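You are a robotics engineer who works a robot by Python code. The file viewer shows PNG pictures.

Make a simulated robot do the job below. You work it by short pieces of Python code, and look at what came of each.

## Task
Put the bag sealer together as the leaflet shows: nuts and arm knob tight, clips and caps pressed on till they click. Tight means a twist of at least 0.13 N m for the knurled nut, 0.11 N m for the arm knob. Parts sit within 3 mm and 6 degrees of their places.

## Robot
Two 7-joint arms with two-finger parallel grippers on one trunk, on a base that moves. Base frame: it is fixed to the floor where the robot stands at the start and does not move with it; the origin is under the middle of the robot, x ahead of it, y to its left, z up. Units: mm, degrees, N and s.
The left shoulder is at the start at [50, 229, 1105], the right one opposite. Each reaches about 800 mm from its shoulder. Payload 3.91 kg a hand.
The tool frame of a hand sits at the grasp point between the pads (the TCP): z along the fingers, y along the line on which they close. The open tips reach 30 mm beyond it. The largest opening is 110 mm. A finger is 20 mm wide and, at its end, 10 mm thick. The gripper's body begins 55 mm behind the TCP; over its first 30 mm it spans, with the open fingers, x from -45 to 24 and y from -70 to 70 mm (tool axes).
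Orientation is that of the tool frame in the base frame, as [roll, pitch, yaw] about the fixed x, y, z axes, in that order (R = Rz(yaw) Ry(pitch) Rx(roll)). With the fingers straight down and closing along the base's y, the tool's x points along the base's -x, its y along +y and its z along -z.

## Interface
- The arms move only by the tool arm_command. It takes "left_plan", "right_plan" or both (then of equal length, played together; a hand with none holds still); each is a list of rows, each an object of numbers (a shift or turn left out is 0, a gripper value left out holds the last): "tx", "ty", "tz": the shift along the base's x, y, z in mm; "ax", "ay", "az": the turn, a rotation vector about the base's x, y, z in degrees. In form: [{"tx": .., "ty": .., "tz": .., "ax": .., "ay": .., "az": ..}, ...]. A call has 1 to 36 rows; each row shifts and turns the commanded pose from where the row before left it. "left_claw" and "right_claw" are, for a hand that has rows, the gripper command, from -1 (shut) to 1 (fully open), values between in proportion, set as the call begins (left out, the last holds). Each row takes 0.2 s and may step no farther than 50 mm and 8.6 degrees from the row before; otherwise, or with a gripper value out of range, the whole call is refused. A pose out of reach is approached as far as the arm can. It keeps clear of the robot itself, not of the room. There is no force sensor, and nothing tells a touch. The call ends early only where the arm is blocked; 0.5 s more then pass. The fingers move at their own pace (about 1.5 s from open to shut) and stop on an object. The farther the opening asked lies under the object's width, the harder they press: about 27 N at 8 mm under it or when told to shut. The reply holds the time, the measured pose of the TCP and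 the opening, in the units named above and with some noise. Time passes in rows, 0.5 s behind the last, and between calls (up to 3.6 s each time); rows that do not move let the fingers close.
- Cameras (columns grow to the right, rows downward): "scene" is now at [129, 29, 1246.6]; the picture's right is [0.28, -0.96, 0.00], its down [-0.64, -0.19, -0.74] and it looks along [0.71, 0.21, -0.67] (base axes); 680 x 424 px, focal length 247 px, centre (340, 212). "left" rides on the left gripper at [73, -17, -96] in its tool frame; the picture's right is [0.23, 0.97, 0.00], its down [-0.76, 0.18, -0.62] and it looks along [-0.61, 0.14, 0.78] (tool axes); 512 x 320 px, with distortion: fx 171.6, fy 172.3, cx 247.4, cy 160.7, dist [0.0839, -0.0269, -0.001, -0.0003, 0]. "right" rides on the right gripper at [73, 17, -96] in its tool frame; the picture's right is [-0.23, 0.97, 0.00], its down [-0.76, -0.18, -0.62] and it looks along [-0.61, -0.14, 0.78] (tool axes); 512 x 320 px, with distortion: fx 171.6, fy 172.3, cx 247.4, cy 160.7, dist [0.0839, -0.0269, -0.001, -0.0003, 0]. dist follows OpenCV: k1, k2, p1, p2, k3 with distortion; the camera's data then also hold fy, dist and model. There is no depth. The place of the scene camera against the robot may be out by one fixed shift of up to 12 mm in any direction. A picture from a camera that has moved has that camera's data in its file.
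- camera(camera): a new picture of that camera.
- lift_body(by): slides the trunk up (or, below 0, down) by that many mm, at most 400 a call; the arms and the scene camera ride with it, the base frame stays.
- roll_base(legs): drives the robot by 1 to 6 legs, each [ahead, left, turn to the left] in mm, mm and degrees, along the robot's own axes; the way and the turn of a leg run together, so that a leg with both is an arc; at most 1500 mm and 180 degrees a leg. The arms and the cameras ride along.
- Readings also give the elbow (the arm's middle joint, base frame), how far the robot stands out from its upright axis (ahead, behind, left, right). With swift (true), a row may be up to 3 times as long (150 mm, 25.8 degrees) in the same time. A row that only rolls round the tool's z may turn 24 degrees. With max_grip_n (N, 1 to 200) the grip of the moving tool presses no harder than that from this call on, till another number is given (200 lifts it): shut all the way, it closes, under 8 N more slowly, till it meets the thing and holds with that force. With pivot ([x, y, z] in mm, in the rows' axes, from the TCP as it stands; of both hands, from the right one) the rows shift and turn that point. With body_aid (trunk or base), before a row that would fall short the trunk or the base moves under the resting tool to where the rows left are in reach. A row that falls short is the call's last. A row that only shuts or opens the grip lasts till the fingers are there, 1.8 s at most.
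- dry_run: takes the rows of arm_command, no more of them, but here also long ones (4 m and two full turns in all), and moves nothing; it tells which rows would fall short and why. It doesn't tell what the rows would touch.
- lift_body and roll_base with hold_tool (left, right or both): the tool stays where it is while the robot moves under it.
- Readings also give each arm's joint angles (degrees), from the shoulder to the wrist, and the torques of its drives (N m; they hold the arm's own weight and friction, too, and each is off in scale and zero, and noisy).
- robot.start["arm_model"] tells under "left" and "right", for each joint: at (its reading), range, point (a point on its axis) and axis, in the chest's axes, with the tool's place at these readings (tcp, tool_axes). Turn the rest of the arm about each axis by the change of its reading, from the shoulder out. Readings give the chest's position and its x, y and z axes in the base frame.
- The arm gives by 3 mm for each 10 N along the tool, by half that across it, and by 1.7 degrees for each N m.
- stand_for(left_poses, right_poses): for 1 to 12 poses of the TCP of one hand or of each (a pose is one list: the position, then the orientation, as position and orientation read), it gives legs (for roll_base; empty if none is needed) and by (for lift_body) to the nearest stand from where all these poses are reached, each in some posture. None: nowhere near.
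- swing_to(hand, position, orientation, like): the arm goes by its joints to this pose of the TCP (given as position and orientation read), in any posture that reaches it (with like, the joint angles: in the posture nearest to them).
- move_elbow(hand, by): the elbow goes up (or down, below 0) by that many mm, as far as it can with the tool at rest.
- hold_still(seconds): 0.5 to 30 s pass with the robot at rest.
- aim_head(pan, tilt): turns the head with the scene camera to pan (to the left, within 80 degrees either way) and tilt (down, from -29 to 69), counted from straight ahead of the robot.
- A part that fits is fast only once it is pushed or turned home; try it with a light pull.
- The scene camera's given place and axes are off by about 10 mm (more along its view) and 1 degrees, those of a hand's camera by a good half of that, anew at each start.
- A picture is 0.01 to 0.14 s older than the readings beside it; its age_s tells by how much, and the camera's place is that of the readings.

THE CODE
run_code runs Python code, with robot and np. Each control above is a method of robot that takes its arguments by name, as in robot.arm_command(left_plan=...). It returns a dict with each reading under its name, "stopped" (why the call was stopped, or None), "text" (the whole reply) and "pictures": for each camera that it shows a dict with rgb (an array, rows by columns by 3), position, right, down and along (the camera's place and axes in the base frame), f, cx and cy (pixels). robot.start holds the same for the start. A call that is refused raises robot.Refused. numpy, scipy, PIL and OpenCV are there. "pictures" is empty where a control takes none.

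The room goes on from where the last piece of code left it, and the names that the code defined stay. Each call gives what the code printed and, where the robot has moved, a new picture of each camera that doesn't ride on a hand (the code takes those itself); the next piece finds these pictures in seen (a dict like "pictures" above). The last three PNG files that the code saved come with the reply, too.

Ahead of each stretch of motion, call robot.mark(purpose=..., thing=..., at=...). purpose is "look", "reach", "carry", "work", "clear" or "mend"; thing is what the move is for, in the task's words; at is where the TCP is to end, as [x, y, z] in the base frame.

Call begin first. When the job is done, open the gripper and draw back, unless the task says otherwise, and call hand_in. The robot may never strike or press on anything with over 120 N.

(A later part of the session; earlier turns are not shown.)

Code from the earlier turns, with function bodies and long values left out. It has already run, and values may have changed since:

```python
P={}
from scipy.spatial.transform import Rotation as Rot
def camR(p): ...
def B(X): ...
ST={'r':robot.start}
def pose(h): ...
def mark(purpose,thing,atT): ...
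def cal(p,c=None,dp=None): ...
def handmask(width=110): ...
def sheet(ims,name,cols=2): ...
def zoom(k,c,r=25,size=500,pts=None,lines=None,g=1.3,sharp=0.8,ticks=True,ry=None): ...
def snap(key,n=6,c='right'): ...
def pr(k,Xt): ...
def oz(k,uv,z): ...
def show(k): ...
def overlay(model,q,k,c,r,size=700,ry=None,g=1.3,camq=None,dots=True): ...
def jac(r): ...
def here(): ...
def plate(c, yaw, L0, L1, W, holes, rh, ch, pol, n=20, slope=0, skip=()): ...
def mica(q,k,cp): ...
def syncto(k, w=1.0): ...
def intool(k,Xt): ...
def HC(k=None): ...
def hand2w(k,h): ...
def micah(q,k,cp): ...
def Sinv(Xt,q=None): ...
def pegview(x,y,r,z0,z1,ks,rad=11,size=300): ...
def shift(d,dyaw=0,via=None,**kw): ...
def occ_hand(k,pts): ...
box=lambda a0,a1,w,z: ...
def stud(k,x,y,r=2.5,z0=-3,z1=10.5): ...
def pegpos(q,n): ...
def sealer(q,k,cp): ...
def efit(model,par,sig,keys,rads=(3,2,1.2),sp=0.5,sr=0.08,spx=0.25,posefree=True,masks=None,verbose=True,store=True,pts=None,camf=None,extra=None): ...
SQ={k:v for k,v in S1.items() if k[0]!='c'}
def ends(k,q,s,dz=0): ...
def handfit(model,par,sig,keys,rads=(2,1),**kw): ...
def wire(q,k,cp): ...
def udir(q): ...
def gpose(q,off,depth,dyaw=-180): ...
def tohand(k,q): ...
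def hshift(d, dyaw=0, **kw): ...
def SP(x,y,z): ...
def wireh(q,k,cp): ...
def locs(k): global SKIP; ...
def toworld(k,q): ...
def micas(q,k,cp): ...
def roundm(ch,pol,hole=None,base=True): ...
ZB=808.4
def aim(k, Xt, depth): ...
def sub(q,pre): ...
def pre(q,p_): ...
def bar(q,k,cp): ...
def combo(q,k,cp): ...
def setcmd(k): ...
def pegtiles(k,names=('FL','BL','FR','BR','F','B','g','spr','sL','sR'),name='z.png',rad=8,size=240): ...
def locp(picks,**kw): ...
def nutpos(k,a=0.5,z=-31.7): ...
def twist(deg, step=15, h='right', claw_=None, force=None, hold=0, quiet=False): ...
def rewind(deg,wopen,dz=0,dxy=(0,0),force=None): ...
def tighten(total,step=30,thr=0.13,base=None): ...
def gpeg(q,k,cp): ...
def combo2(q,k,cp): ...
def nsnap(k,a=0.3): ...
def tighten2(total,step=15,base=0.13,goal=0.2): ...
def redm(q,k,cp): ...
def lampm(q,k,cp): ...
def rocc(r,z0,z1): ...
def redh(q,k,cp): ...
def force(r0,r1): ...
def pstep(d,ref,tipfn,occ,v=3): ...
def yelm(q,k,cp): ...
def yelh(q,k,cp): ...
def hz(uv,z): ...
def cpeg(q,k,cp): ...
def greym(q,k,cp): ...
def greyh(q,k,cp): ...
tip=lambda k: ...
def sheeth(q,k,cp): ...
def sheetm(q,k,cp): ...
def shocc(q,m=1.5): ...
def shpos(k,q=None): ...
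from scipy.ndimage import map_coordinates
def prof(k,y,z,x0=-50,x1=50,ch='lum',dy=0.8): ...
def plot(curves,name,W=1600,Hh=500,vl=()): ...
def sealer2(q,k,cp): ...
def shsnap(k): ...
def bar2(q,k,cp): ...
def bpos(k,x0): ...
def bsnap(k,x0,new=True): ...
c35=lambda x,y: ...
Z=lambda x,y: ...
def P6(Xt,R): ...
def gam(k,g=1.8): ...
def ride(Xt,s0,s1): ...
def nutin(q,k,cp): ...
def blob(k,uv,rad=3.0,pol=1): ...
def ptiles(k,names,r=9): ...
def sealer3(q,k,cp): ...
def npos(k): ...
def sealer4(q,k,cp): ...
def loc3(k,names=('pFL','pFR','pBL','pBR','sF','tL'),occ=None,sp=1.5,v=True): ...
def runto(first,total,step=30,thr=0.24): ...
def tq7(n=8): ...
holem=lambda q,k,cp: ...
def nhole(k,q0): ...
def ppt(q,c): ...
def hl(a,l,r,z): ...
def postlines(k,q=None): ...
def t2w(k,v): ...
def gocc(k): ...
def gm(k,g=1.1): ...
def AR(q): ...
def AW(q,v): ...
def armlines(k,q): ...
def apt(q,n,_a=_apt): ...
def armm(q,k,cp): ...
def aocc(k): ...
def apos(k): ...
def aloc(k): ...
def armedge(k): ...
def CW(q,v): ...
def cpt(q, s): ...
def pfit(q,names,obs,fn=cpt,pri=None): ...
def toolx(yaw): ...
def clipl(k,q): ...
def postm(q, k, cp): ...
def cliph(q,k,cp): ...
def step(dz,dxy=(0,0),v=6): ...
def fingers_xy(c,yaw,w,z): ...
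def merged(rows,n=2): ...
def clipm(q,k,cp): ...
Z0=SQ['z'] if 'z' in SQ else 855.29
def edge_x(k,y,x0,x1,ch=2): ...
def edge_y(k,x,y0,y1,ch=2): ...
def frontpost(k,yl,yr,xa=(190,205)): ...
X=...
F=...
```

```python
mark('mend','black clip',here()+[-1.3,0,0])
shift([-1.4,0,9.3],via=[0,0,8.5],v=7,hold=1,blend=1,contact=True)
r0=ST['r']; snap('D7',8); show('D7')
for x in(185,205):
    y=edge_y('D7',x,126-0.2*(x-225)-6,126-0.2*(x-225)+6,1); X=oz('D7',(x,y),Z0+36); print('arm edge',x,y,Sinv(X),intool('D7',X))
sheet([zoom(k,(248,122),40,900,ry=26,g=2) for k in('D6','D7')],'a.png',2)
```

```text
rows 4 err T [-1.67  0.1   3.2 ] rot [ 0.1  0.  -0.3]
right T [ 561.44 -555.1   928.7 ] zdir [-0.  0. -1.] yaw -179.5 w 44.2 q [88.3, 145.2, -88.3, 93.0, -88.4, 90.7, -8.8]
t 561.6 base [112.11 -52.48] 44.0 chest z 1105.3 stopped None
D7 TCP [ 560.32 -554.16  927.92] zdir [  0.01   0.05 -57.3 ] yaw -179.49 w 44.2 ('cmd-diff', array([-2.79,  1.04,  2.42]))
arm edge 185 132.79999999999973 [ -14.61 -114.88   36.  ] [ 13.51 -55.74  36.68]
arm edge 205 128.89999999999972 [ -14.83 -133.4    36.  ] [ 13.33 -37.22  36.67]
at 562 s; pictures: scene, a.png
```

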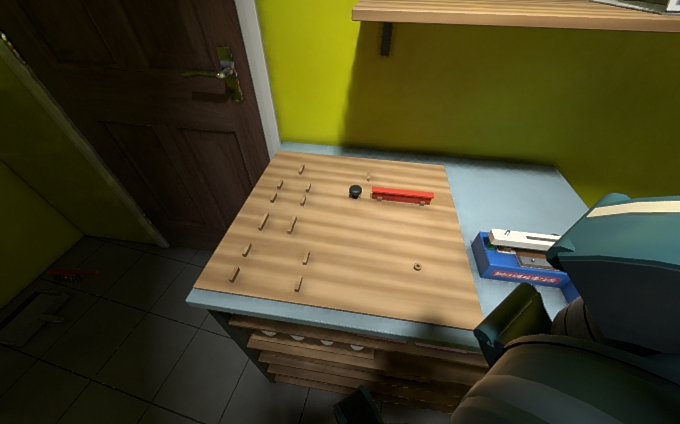

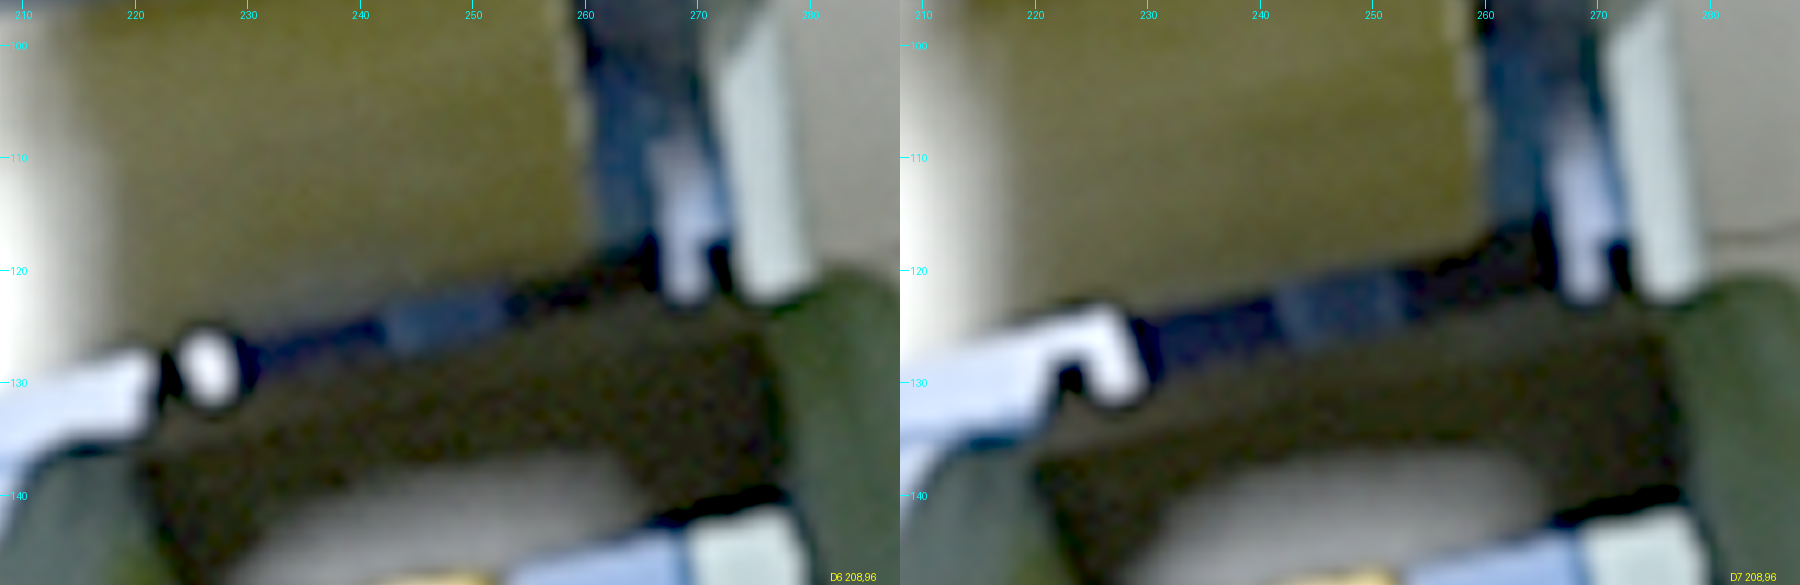

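```python
mark('work','black clip',here()+[0,0,-12])
F=step(-4.5,(-0.3,0.1)); snap('D8',4); show('D8')
if pose('right')[0][2]<924.5:
    F=step(-5); snap('D9',4); show('D9')
sheet([zoom(k,(248,122),40,900,ry=26,g=2) for k in('D8','D9') if k in P],'a.png',2)
```

```text
cmd z 921.0 TCP [ 559.61 -554.54  923.5 ] F [ 0.77 -0.13 -0.65] w 44.2
D8 TCP [ 559.11 -553.87  923.06] zdir [  0.03   0.14 -57.3 ] yaw -179.51 w 44.2 ('cmd-diff', array([-3.7 ,  1.23,  2.06]))
cmd z 916.0 TCP [ 561.06 -552.66  918.2 ] F [-2.19  0.38 -1.4 ] w 44.2
D9 TCP [ 560.14 -552.45  918.26] zdir [  0.11   0.07 -57.3 ] yaw -179.48 w 44.2 ('cmd-diff', array([-2.67,  2.65,  2.26]))
at 563 s; pictures: scene, a.png
```

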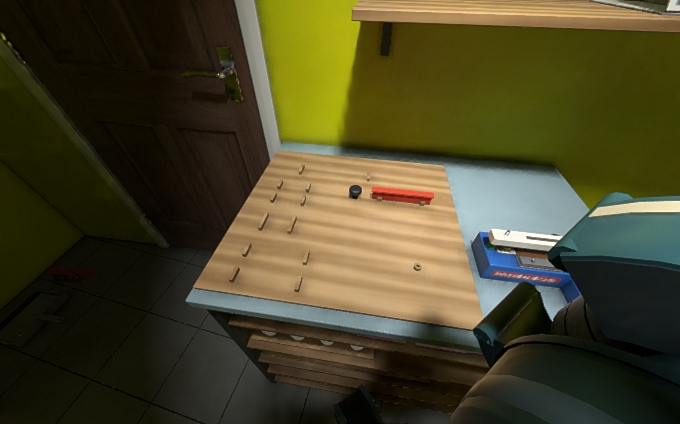

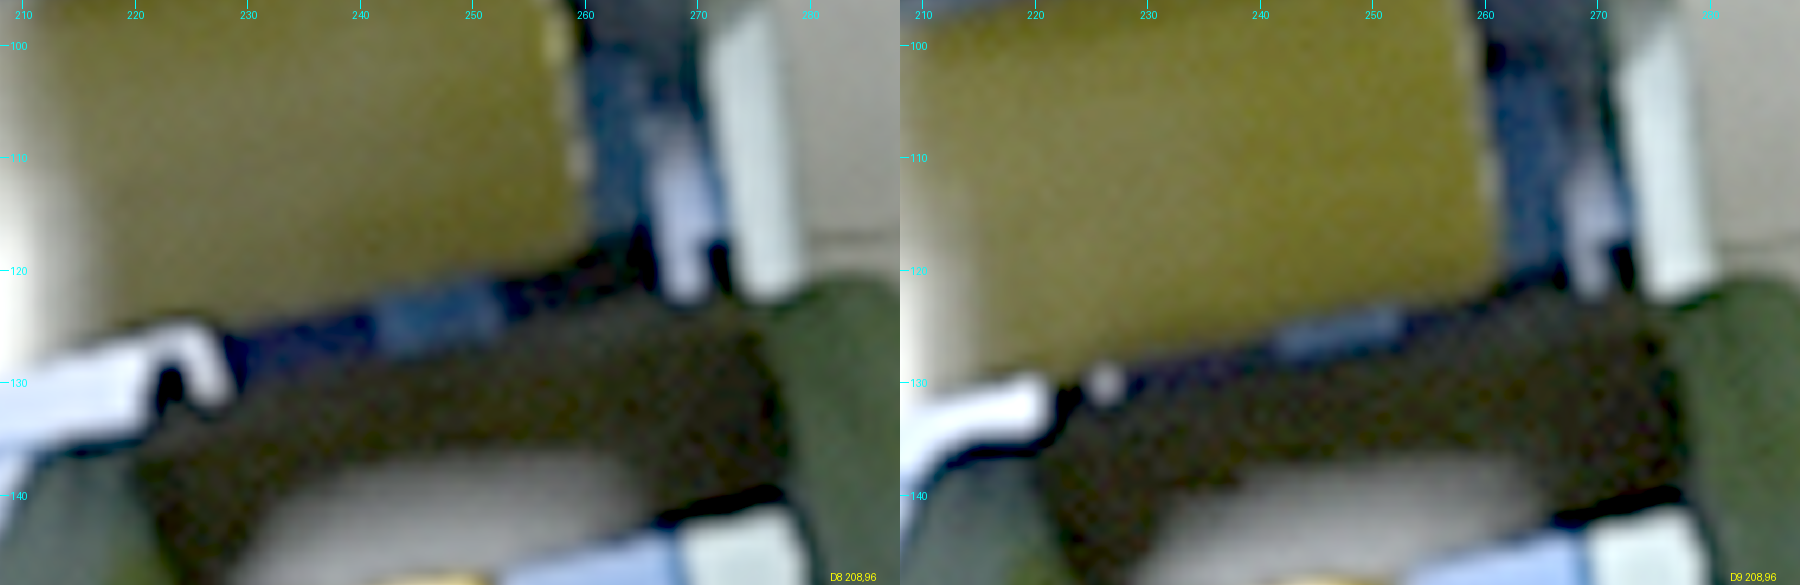

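```python
F=step(-4,(0.7,0.4)); snap('Da',4); show('Da')
F=step(-4.5); snap('Db',4); show('Db')
sheet([zoom(k,(248,122),40,900,ry=26,g=2) for k in('Da','Db') if k in P],'a.png',2)
```

```text
cmd z 912.0 TCP [ 561.01 -554.05  916.3 ] F [-0.3   0.07 -8.26] w 44.2
Da TCP [ 560.28 -553.21  915.81] zdir [  0.15   0.11 -57.3 ] yaw -179.54 w 44.2 ('cmd-diff', array([-3.23,  1.49,  3.81]))
cmd z 907.5 TCP [ 560.63 -553.67  915.5 ] F [ -3.73   2.81 -20.01] w 44.2
Db TCP [ 560.14 -552.74  915.6 ] zdir [  0.15   0.   -57.3 ] yaw -179.50 w 44.2 ('cmd-diff', array([-3.37,  1.96,  8.1 ]))
at 564 s; pictures: scene, a.png
```

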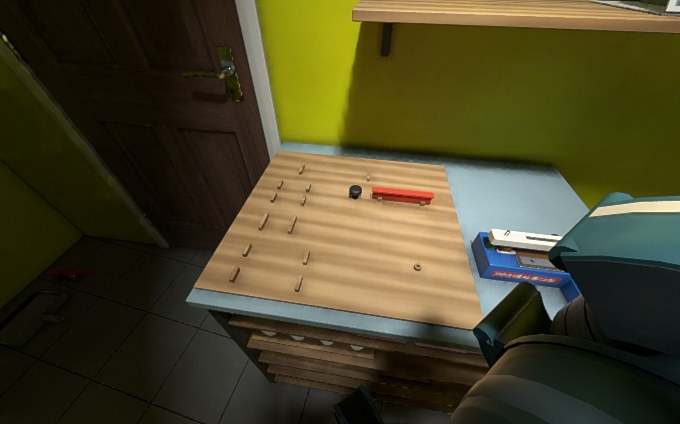

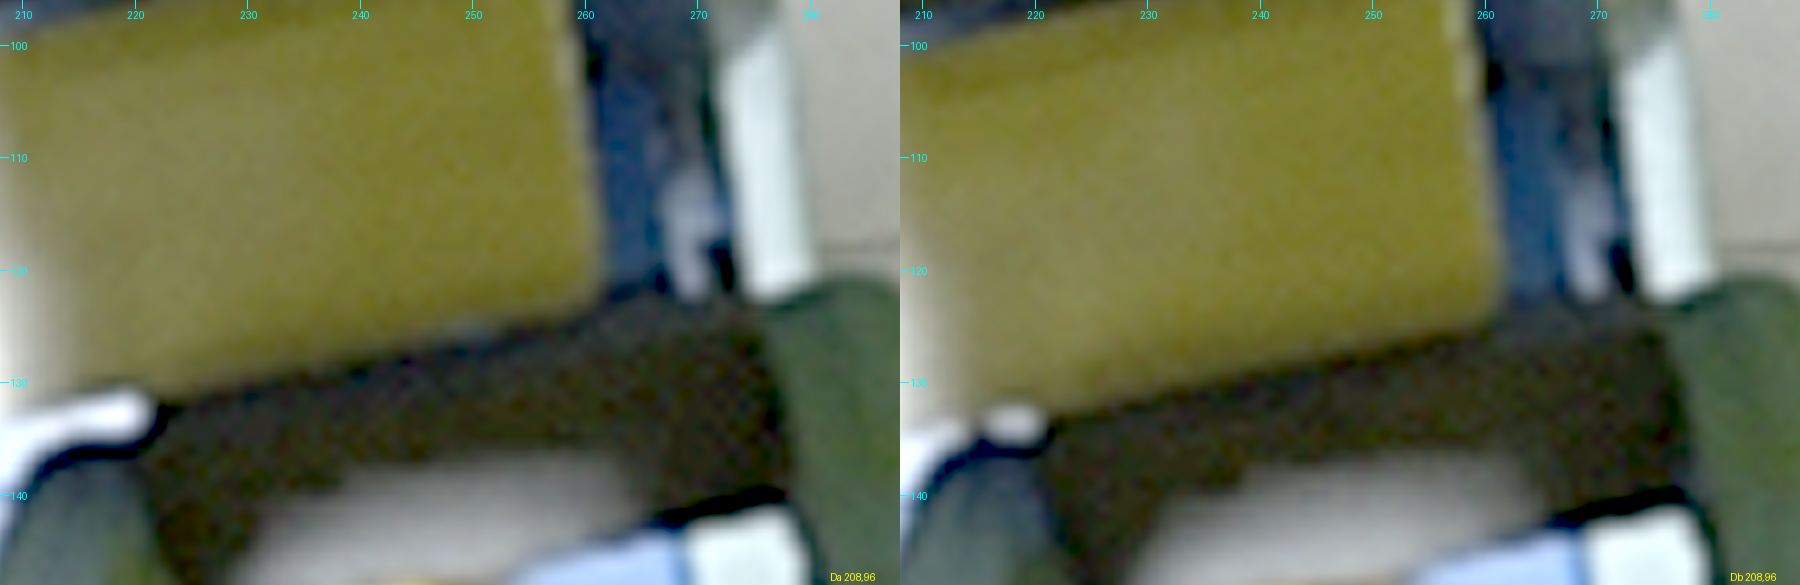

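```python
F=step(9.8,v=7); snap('Dc',6); show('Dc')
sheet([zoom(k,(248,110),50,900,ry=45,g=2) for k in('Db','Dc') if k in P],'a.png',2)
```

```text
cmd z 917.3 TCP [ 560.63 -553.67  915.6 ] F [-2.16  1.54 12.58] w 44.2
Dc TCP [ 559.43 -553.52  915.19] zdir [ -0.1    0.02 -57.3 ] yaw -179.61 w 44.2 ('cmd-diff', array([-4.08,  1.18, -2.11]))
at 565 s; pictures: scene, a.png
```

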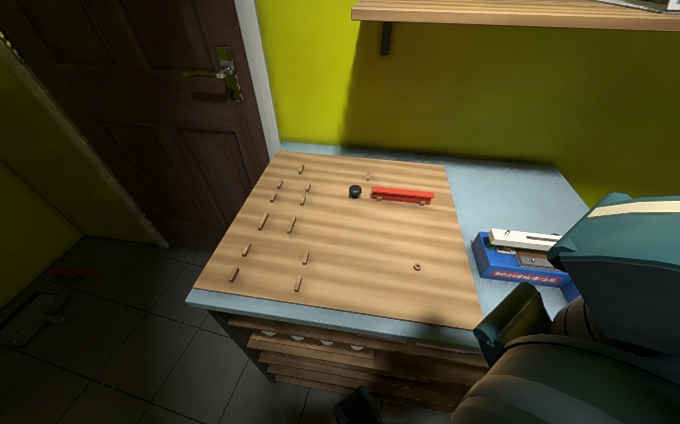

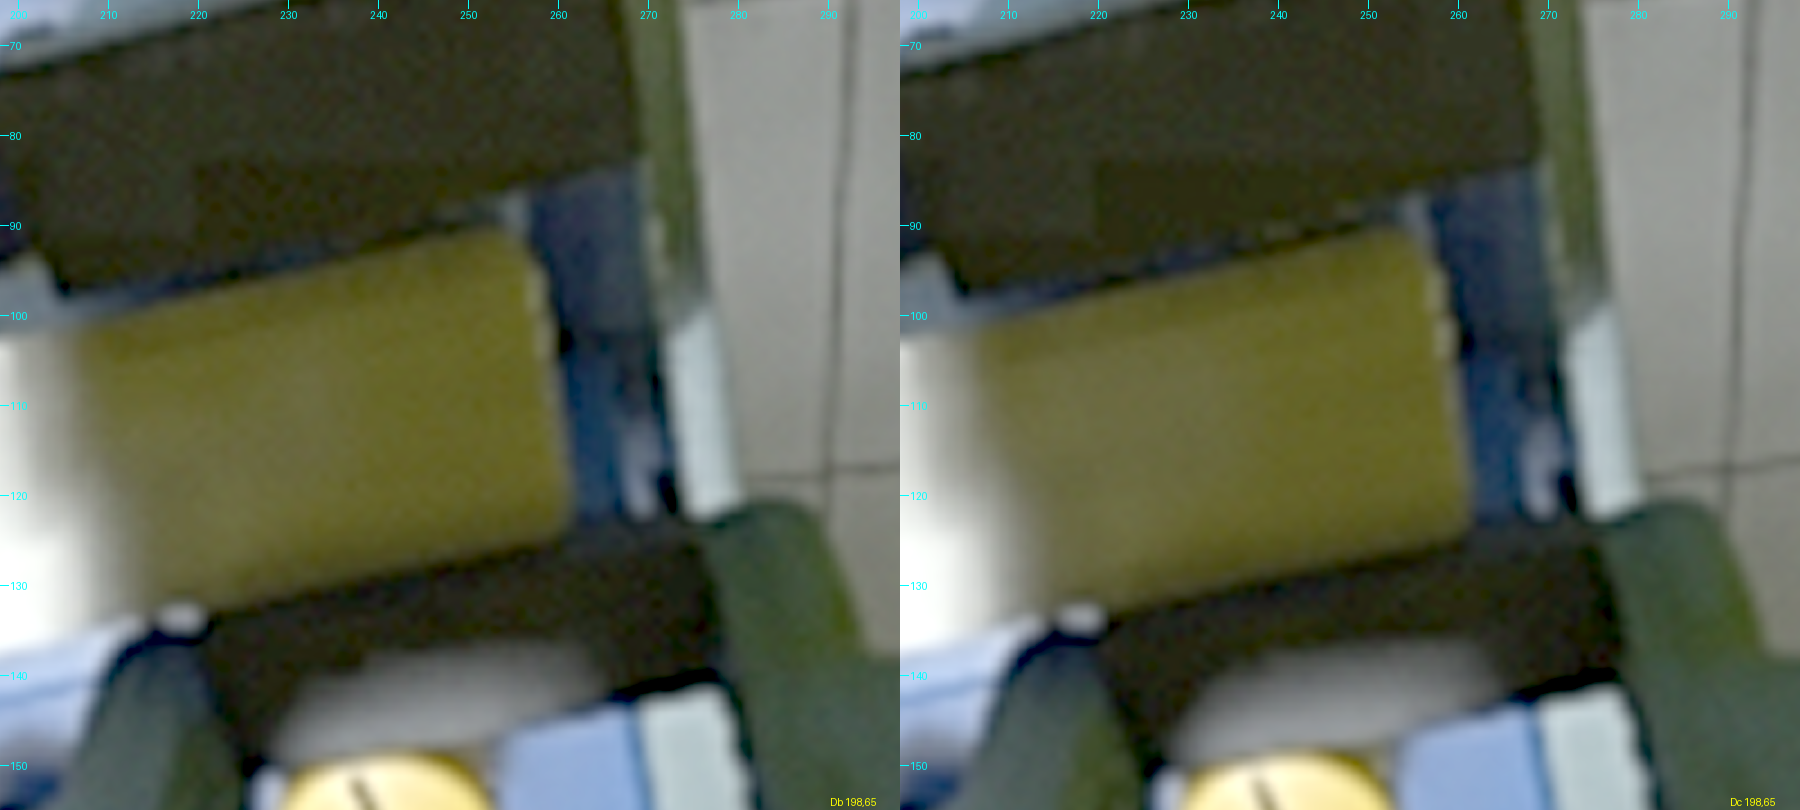

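```python
print([k for k in P])
ks=[]
for k in P:
    try:
        if P[k].get('cam')!='right' and 'dist' not in P[k]: continue
        c=cal(P[k]); X=B([740,28,835]); cc=(X-c['position'])@camR(c)
        uv=pr(k,[[740,28,835]])[0]
        if cc[2]>0 and np.hypot(cc[0],cc[1])<1.7*cc[2] and 10<uv[0]<500 and 10<uv[1]<230 and np.linalg.norm(cc)<330 and handmask()[int(uv[1]),int(uv[0])]>0: ks.append((k,round(np.linalg.norm(cc)),uv.round()))
    except Exception as e: pass
print(ks)
sel=[k for k,_,_ in sorted(ks,key=lambda t:t[1])][:9]
sheet([zoom(k,pr(k,[[740,28,832]])[0],40,600,g=1.8) for k in sel],'a.png',3)
```

```text
['scene', 'left', 'right', 's1', 's2', 's3', 'L1', 'L2', 'L3', 'L4', 'L5', 'b1', 's4', 's5', 'a0', 'a1', 'a2', 'a3', 'a4', 'c1', 'c2', 'c3', 'c4', 'c5', 'c6', 'c7', 'c8', 'd1', 'd2', 'd3', 's6', 'd4', 'd5', 'd6', 'd7', 'd8', 'e1', 'e2', 'e3', 'e4', 's7', 'f1', 'f2', 'f3', 'f4', 'g1', 's8', 'g2', 's9', 'g3', 'h1', 'h2', 'h3', 'i1', 'i2', 'i3', 'i4', 'i5', 'i6', 'i7', 'i8', 'i9', 'i10', 'i11', 'i12', 'j1', 'j2', 'k1', 'k2', 'k3', 'k4', 'k5', 'k6', 'k7', 'k8', 'm1', 'm2', 'm3', 'm4', 'n1', 'n2', 'p1', 'p2', 'p3', 'p4', 'p5', 'p6', 'o1', 'o2', 'o3', 'o4', 'q1', 'q2', 'p7', 'p8', 'p9', 'p10', 'p11', 'p12', 'p13', 'r1', 'r2', 'r3', 't1', 't2', 'p14', 'p15', 'p16', 'p17', 'p18', 's10', 'u1', 'u2', 'u3', 'u4', 'u5', 'u6', 'u7', 's11', 'v1', 'v2', 'v3', 'v4', 'v5', 'v6', 'w1', 'w2', 'w3', 'w4', 'w5', 'w6', 'w7', 's12', 'lft', 'x0', 's13', 'x1', 'x2', 'x3', 'x4', 'x5', 's14', 'x6', 'x7', 'x8', 'x9', 'x10', 'x11', 'x12', 'x13', 'x14', 'x15', 'y1', 'y2', 'y3', 'y4', 'y5', 'y6', 'y7', 'z1', 'z2', 'z3', 'z4', 'z5', 'z6', 'z7', 's15', 'A1', 'A2', 'A3', 'A4', 'A5', 'A6', 'A7', 'B1', 'B2', 'B3', 'B4', 'B5', 'B6', 'B7', 'B8', 'B9', 'C1', 'C2', 'C3', 'C4', 'C5', 'C6', 'C7',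 'C8', 'C9', 'Ca', 'Cb', 'Cc', 'D1', 'D2', 'D3', 'D4', 'D5', 'D6', 'D7', 'D8', 'D9', 'Da', 'Db', 'Dc']
[('f1', 318, array([379., 174.])), ('h1', 152, array([334.,  93.])), ('h2', 129, array([352., 107.])), ('h3', 130, array([352., 104.])), ('j1', 166, array([337., 140.])), ('j2', 152, array([347., 152.])), ('m1', 172, array([186.,  38.])), ('m2', 147, array([303.,  54.])), ('m3', 112, array([324.,  67.])), ('m4', 115, array([322.,  66.])), ('u1', 320, array([454., 159.])), ('u2', 300, array([493., 188.])), ('u3', 300, array([493., 188.])), ('x0', 284, array([320., 151.])), ('x4', 269, array([201., 176.])), ('y1', 278, array([453., 171.])), ('y2', 260, array([485., 198.])), ('B1', 260, array([367., 177.])), ('B2', 203, array([423., 176.])), ('B3', 202, array([422., 175.])), ('B4', 203, array([422., 176.]))]
at 565 s; pictures: a.png
```

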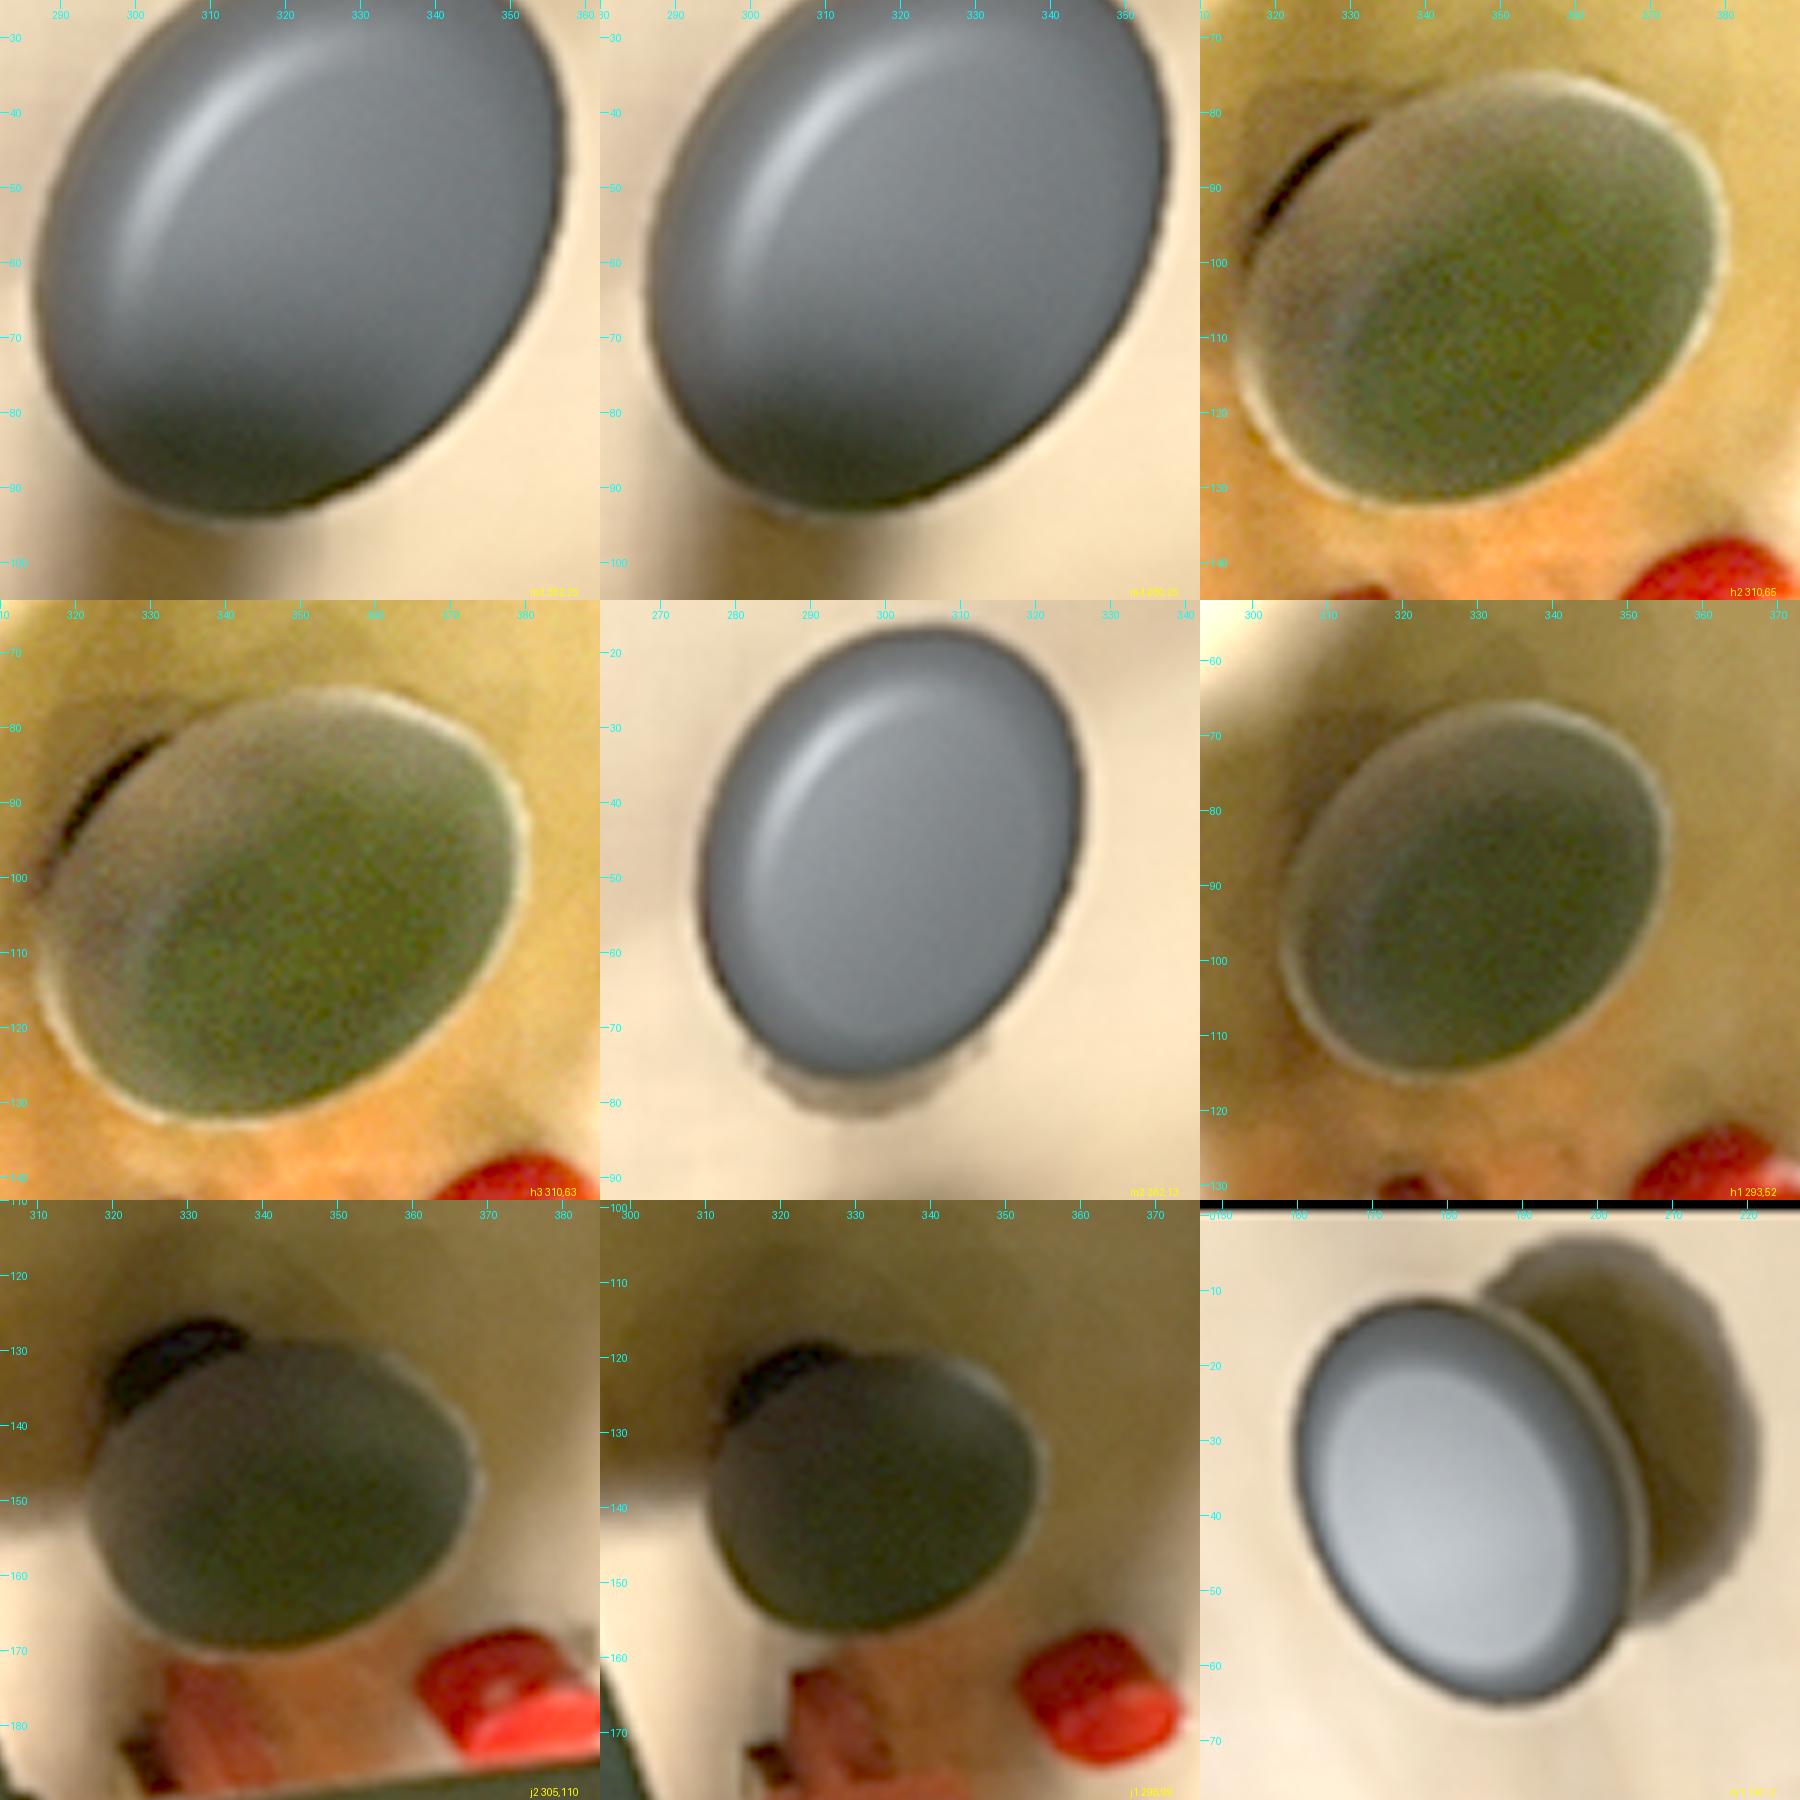

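```python
sheet([zoom(k,pr(k,[[740,28,828]])[0],25,600,g=1.8) for k in ('B1','B2','x0','x4','y1','y2','f1','u1','u2')],'a.png',3)
for k in('L1','L2','L3','L4','L5','lft'): print(k,P[k].get('cam'),P[k]['rgb'].shape)
import glob; print(sorted(glob.glob('*.png')))
```

```text
L1 right (320, 512, 3)
L2 right (320, 512, 3)
L3 right (320, 512, 3)
L4 right (320, 512, 3)
L5 right (320, 512, 3)
lft left (320, 512, 3)
['a.png', 'b.png', 'c.png', 'l.png', 'o.png', 'o2.png', 'r.png', 'r2.png', 's.png', 's0.png', 'z.png', 'z2.png']
at 565 s; pictures: a.png
```

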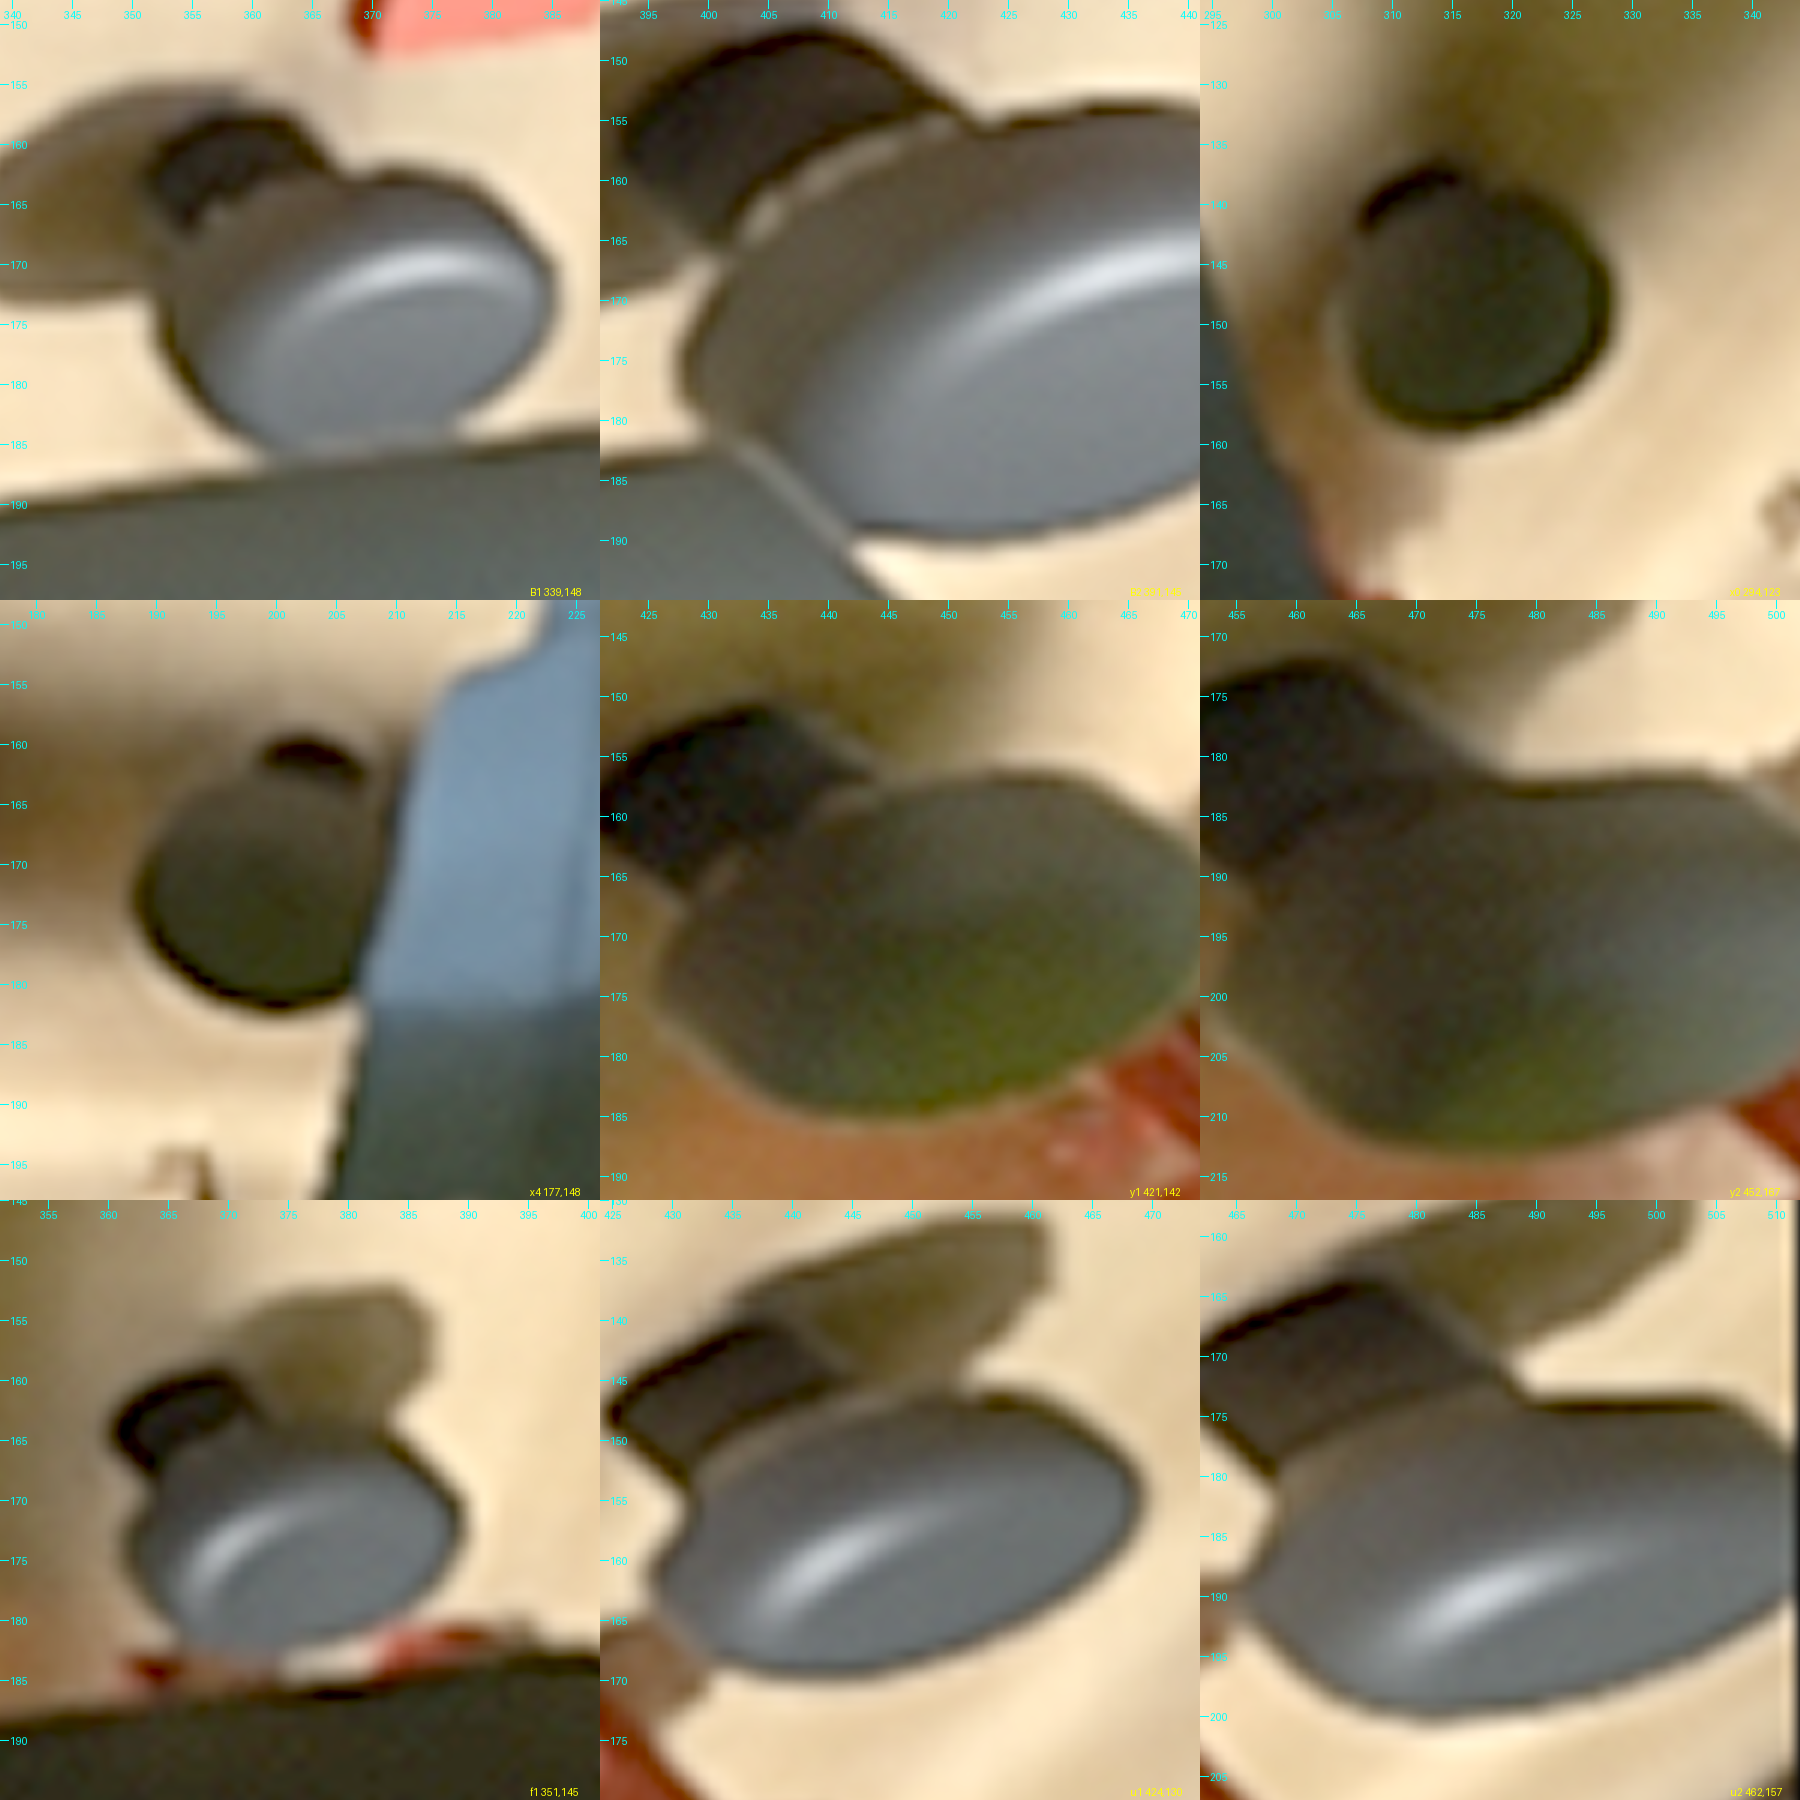

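```python
def kprof(q):
    t=np.linspace(0,np.pi/2,9); H=q['H']
    pts=[(0.01,H)]+[(q['r4']+(q['R']-q['r4'])*np.sin(a),q['h3']+(H-q['h3'])*np.cos(a)) for a in t]+[(q['R'],q['h2']),(q['rs'],q['h1'])]
    return np.array(pts)
def knobm(q,k,cp,stem=True):
    c=np.array([q['a'],q['l'],q['z']]); pf=kprof(q); th=np.linspace(0,2*np.pi,48,endpoint=False); W=[];Tn=[]
    Rk=Rot.from_rotvec(np.radians([q.get('tx',0),q.get('ty',0),0])).as_matrix(); cl=(cp-c)@Rk
    d=np.diff(pf,axis=0); nr,nz=-d[:,1],d[:,0]
    for a in th:
        e=np.array([np.cos(a),np.sin(a),0]); f=nr*(cl@e-pf[:-1,0])+nz*(cl[2]-pf[:-1,1]); j=np.argmax(f<0) if (f<0).any() else len(pf)-1
        W.append(pf[j,0]*e+[0,0,pf[j,1]]); Tn.append([-e[1],e[0],0])
    ch=P[k].get('kch',('r',-1)); E=[((c+np.array(W)@Rk.T,np.array(Tn)@Rk.T),)+ch]
    if stem and P[k].get('kstem'):
        a0=np.arctan2(cl[1],cl[0]); a=a0+np.radians(np.linspace(-70,70,14)); e=np.stack([np.cos(a),np.sin(a),0*a],1)
        E.append(((c+(q['rs']*e)@Rk.T,np.stack([-e[:,1],e[:,0],0*a],1)@Rk.T),)+ch)
    return E
KN=dict(a=740,l=28,z=ZB,rs=10.5,h1=16,h2=24,h3=31,H=36,R=18,r4=13)
kk=['m1','m2','m3','B1','B2','u1','u2','f1','j1','j2','h1','h2','y1']
for k in kk: P[k]['kstem']=k in('B1','B2','u1','u2','f1','j1','j2','y1')
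sheet([overlay(knobm,KN,k,pr(k,[[740,28,830]])[0],45,450,dots=False) for k in kk[:12]],'a.png',4)
```

```text
at 565 s; pictures: a.png
```

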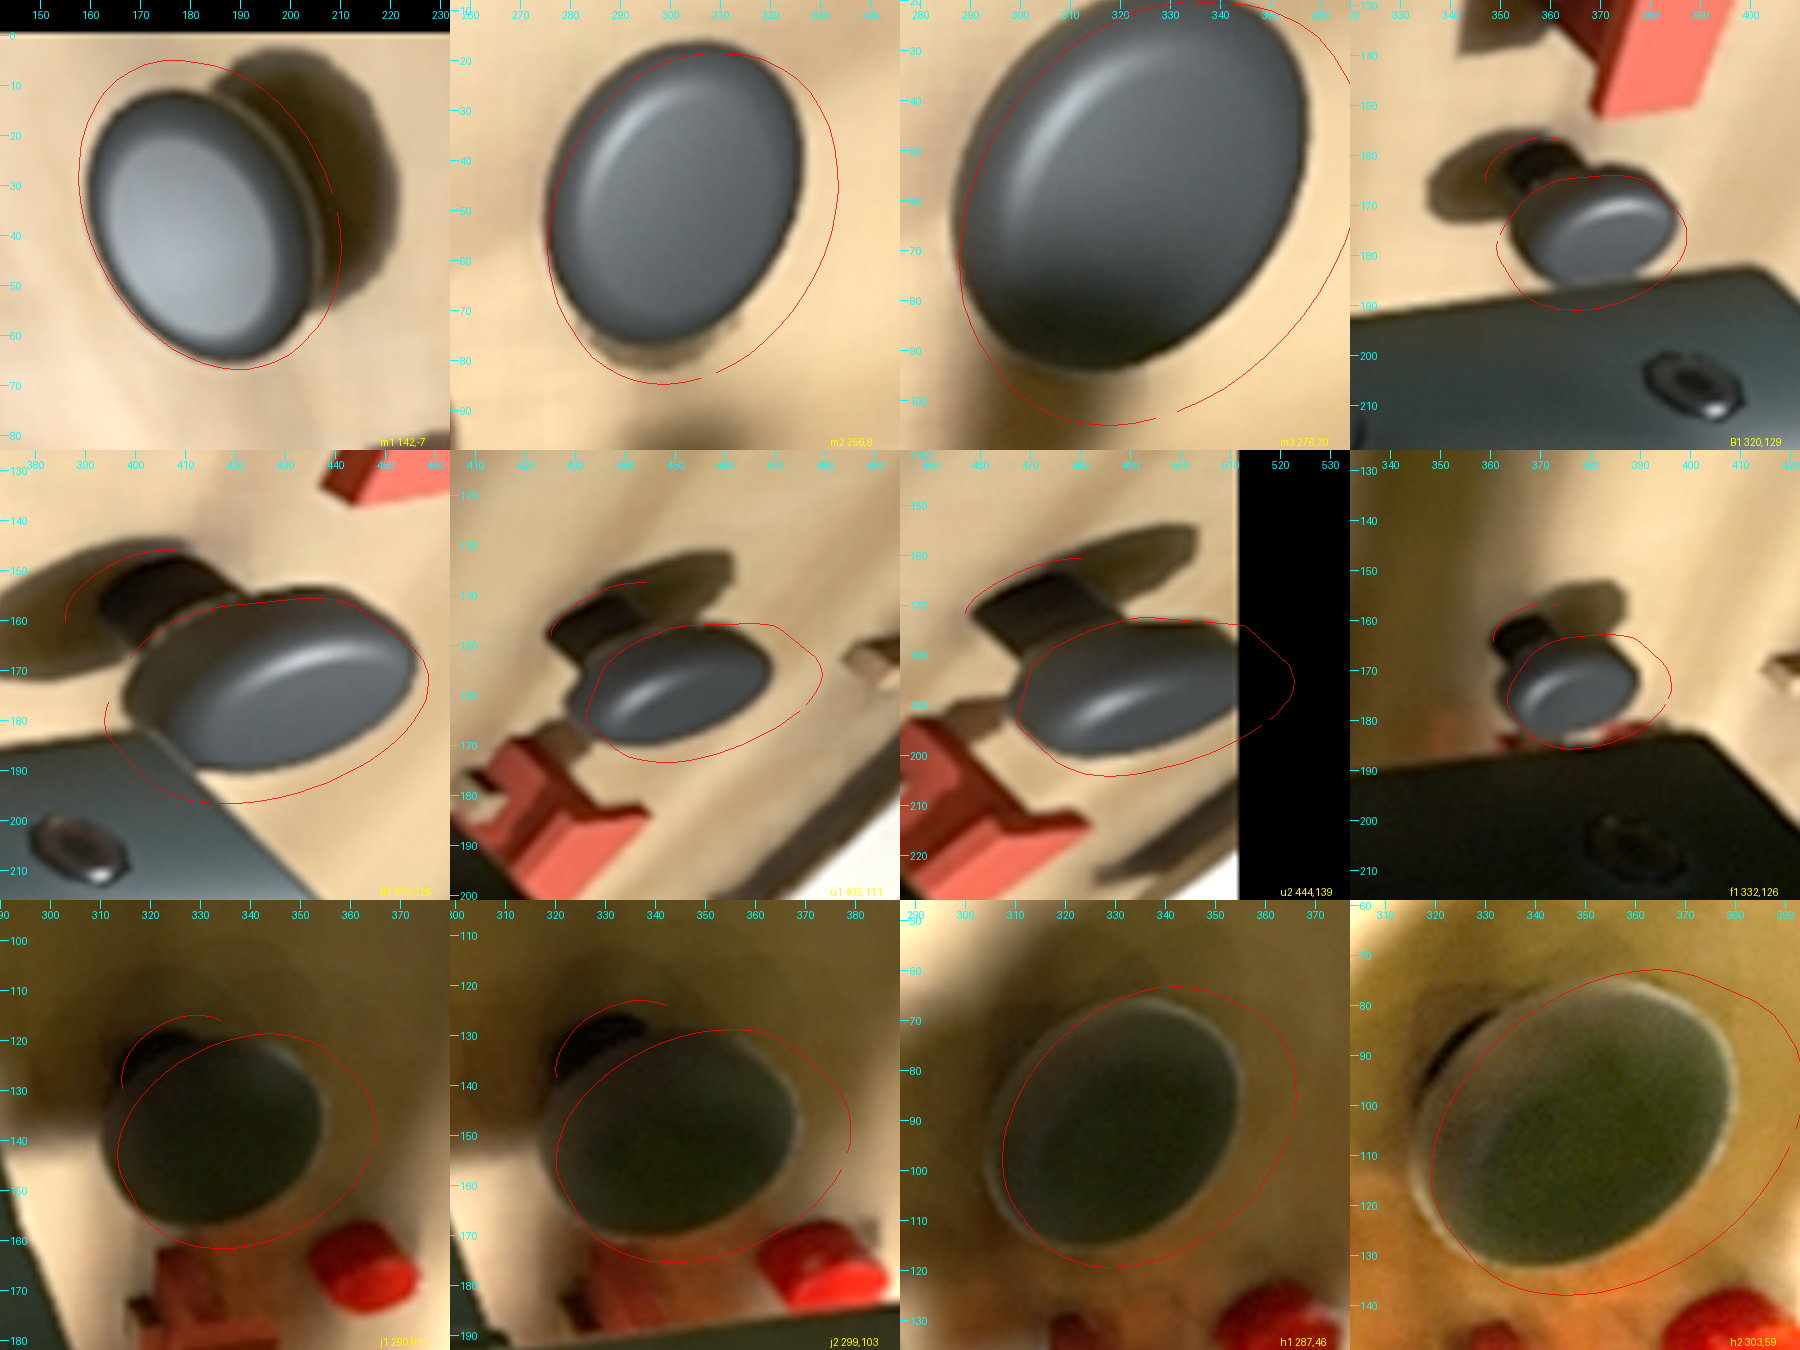

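```python
kk=['m1','m2','m3','B1','B2','u1','u2','f1','j1','j2','h1','h2']
dps={k:P[k].get('dp') for k in kk}
for k in kk: P[k]['occ']=[]
KN=dict(a=741.5,l=26,z=ZB,rs=9,h1=14,h2=21,h3=27,H=32,R=16.2,r4=12)
KN=efit(knobm,KN,dict(a=3,l=3,rs=2,h1=3,h2=3,h3=3,H=3,R=2,r4=2),kk,rads=(4,2.5,1.5,1),sp=0.8,spx=0.35)
sheet([overlay(knobm,KN,k,pr(k,[[740,28,830]])[0],45,450,dots=False) for k in kk[:12]],'a.png',4)
```

```text
a=737.72(0.26) l=26.74(0.27) rs=8.64(0.12) h1=15.64(0.27) h2=19.84(0.14) h3=26.69(0.33) H=32.03(0.30) R=16.29(0.05) r4=10.33(0.90)
  m1 48 med 0.40 in 0.83 [ 1.28  0.36  0.06  0.01 -0.03  0.  ]
  m2 19 med 0.41 in 0.79 [-1.83 -0.29 -0.6  -0.01  0.05  0.01]
  m3 11 med 0.30 in 0.82 [-1.98 -0.61 -1.42 -0.02  0.04  0.01]
  B1 31 med 0.12 in 1.00 [ 0.74  0.46 -0.46 -0.   -0.03 -0.03]
  B2 43 med 0.19 in 0.98 [-0.25  0.34 -1.22 -0.01 -0.   -0.01]
  u1 61 med 0.12 in 1.00 [ 0.16  0.35  0.51 -0.02 -0.03  0.02]
  u2 43 med 0.09 in 0.98 [-0.37 -0.66 -0.48 -0.01  0.04 -0.04]
  f1 37 med 0.09 in 1.00 [ 0.47  0.33  0.51 -0.   -0.02  0.02]
  j1 52 med 0.11 in 0.96 [ 1.66 -0.33 -0.12 -0.01 -0.04  0.01]
  j2 52 med 0.16 in 0.94 [ 1.05 -0.21  0.02  0.   -0.03  0.01]
  h1 34 med 0.12 in 0.94 [-0.17 -0.27  2.08 -0.01 -0.02 -0.  ]
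  h2 33 med 0.11 in 0.91 [-0.48  0.62  0.84  0.01 -0.    0.  ]
at 565 s; pictures: a.png
```

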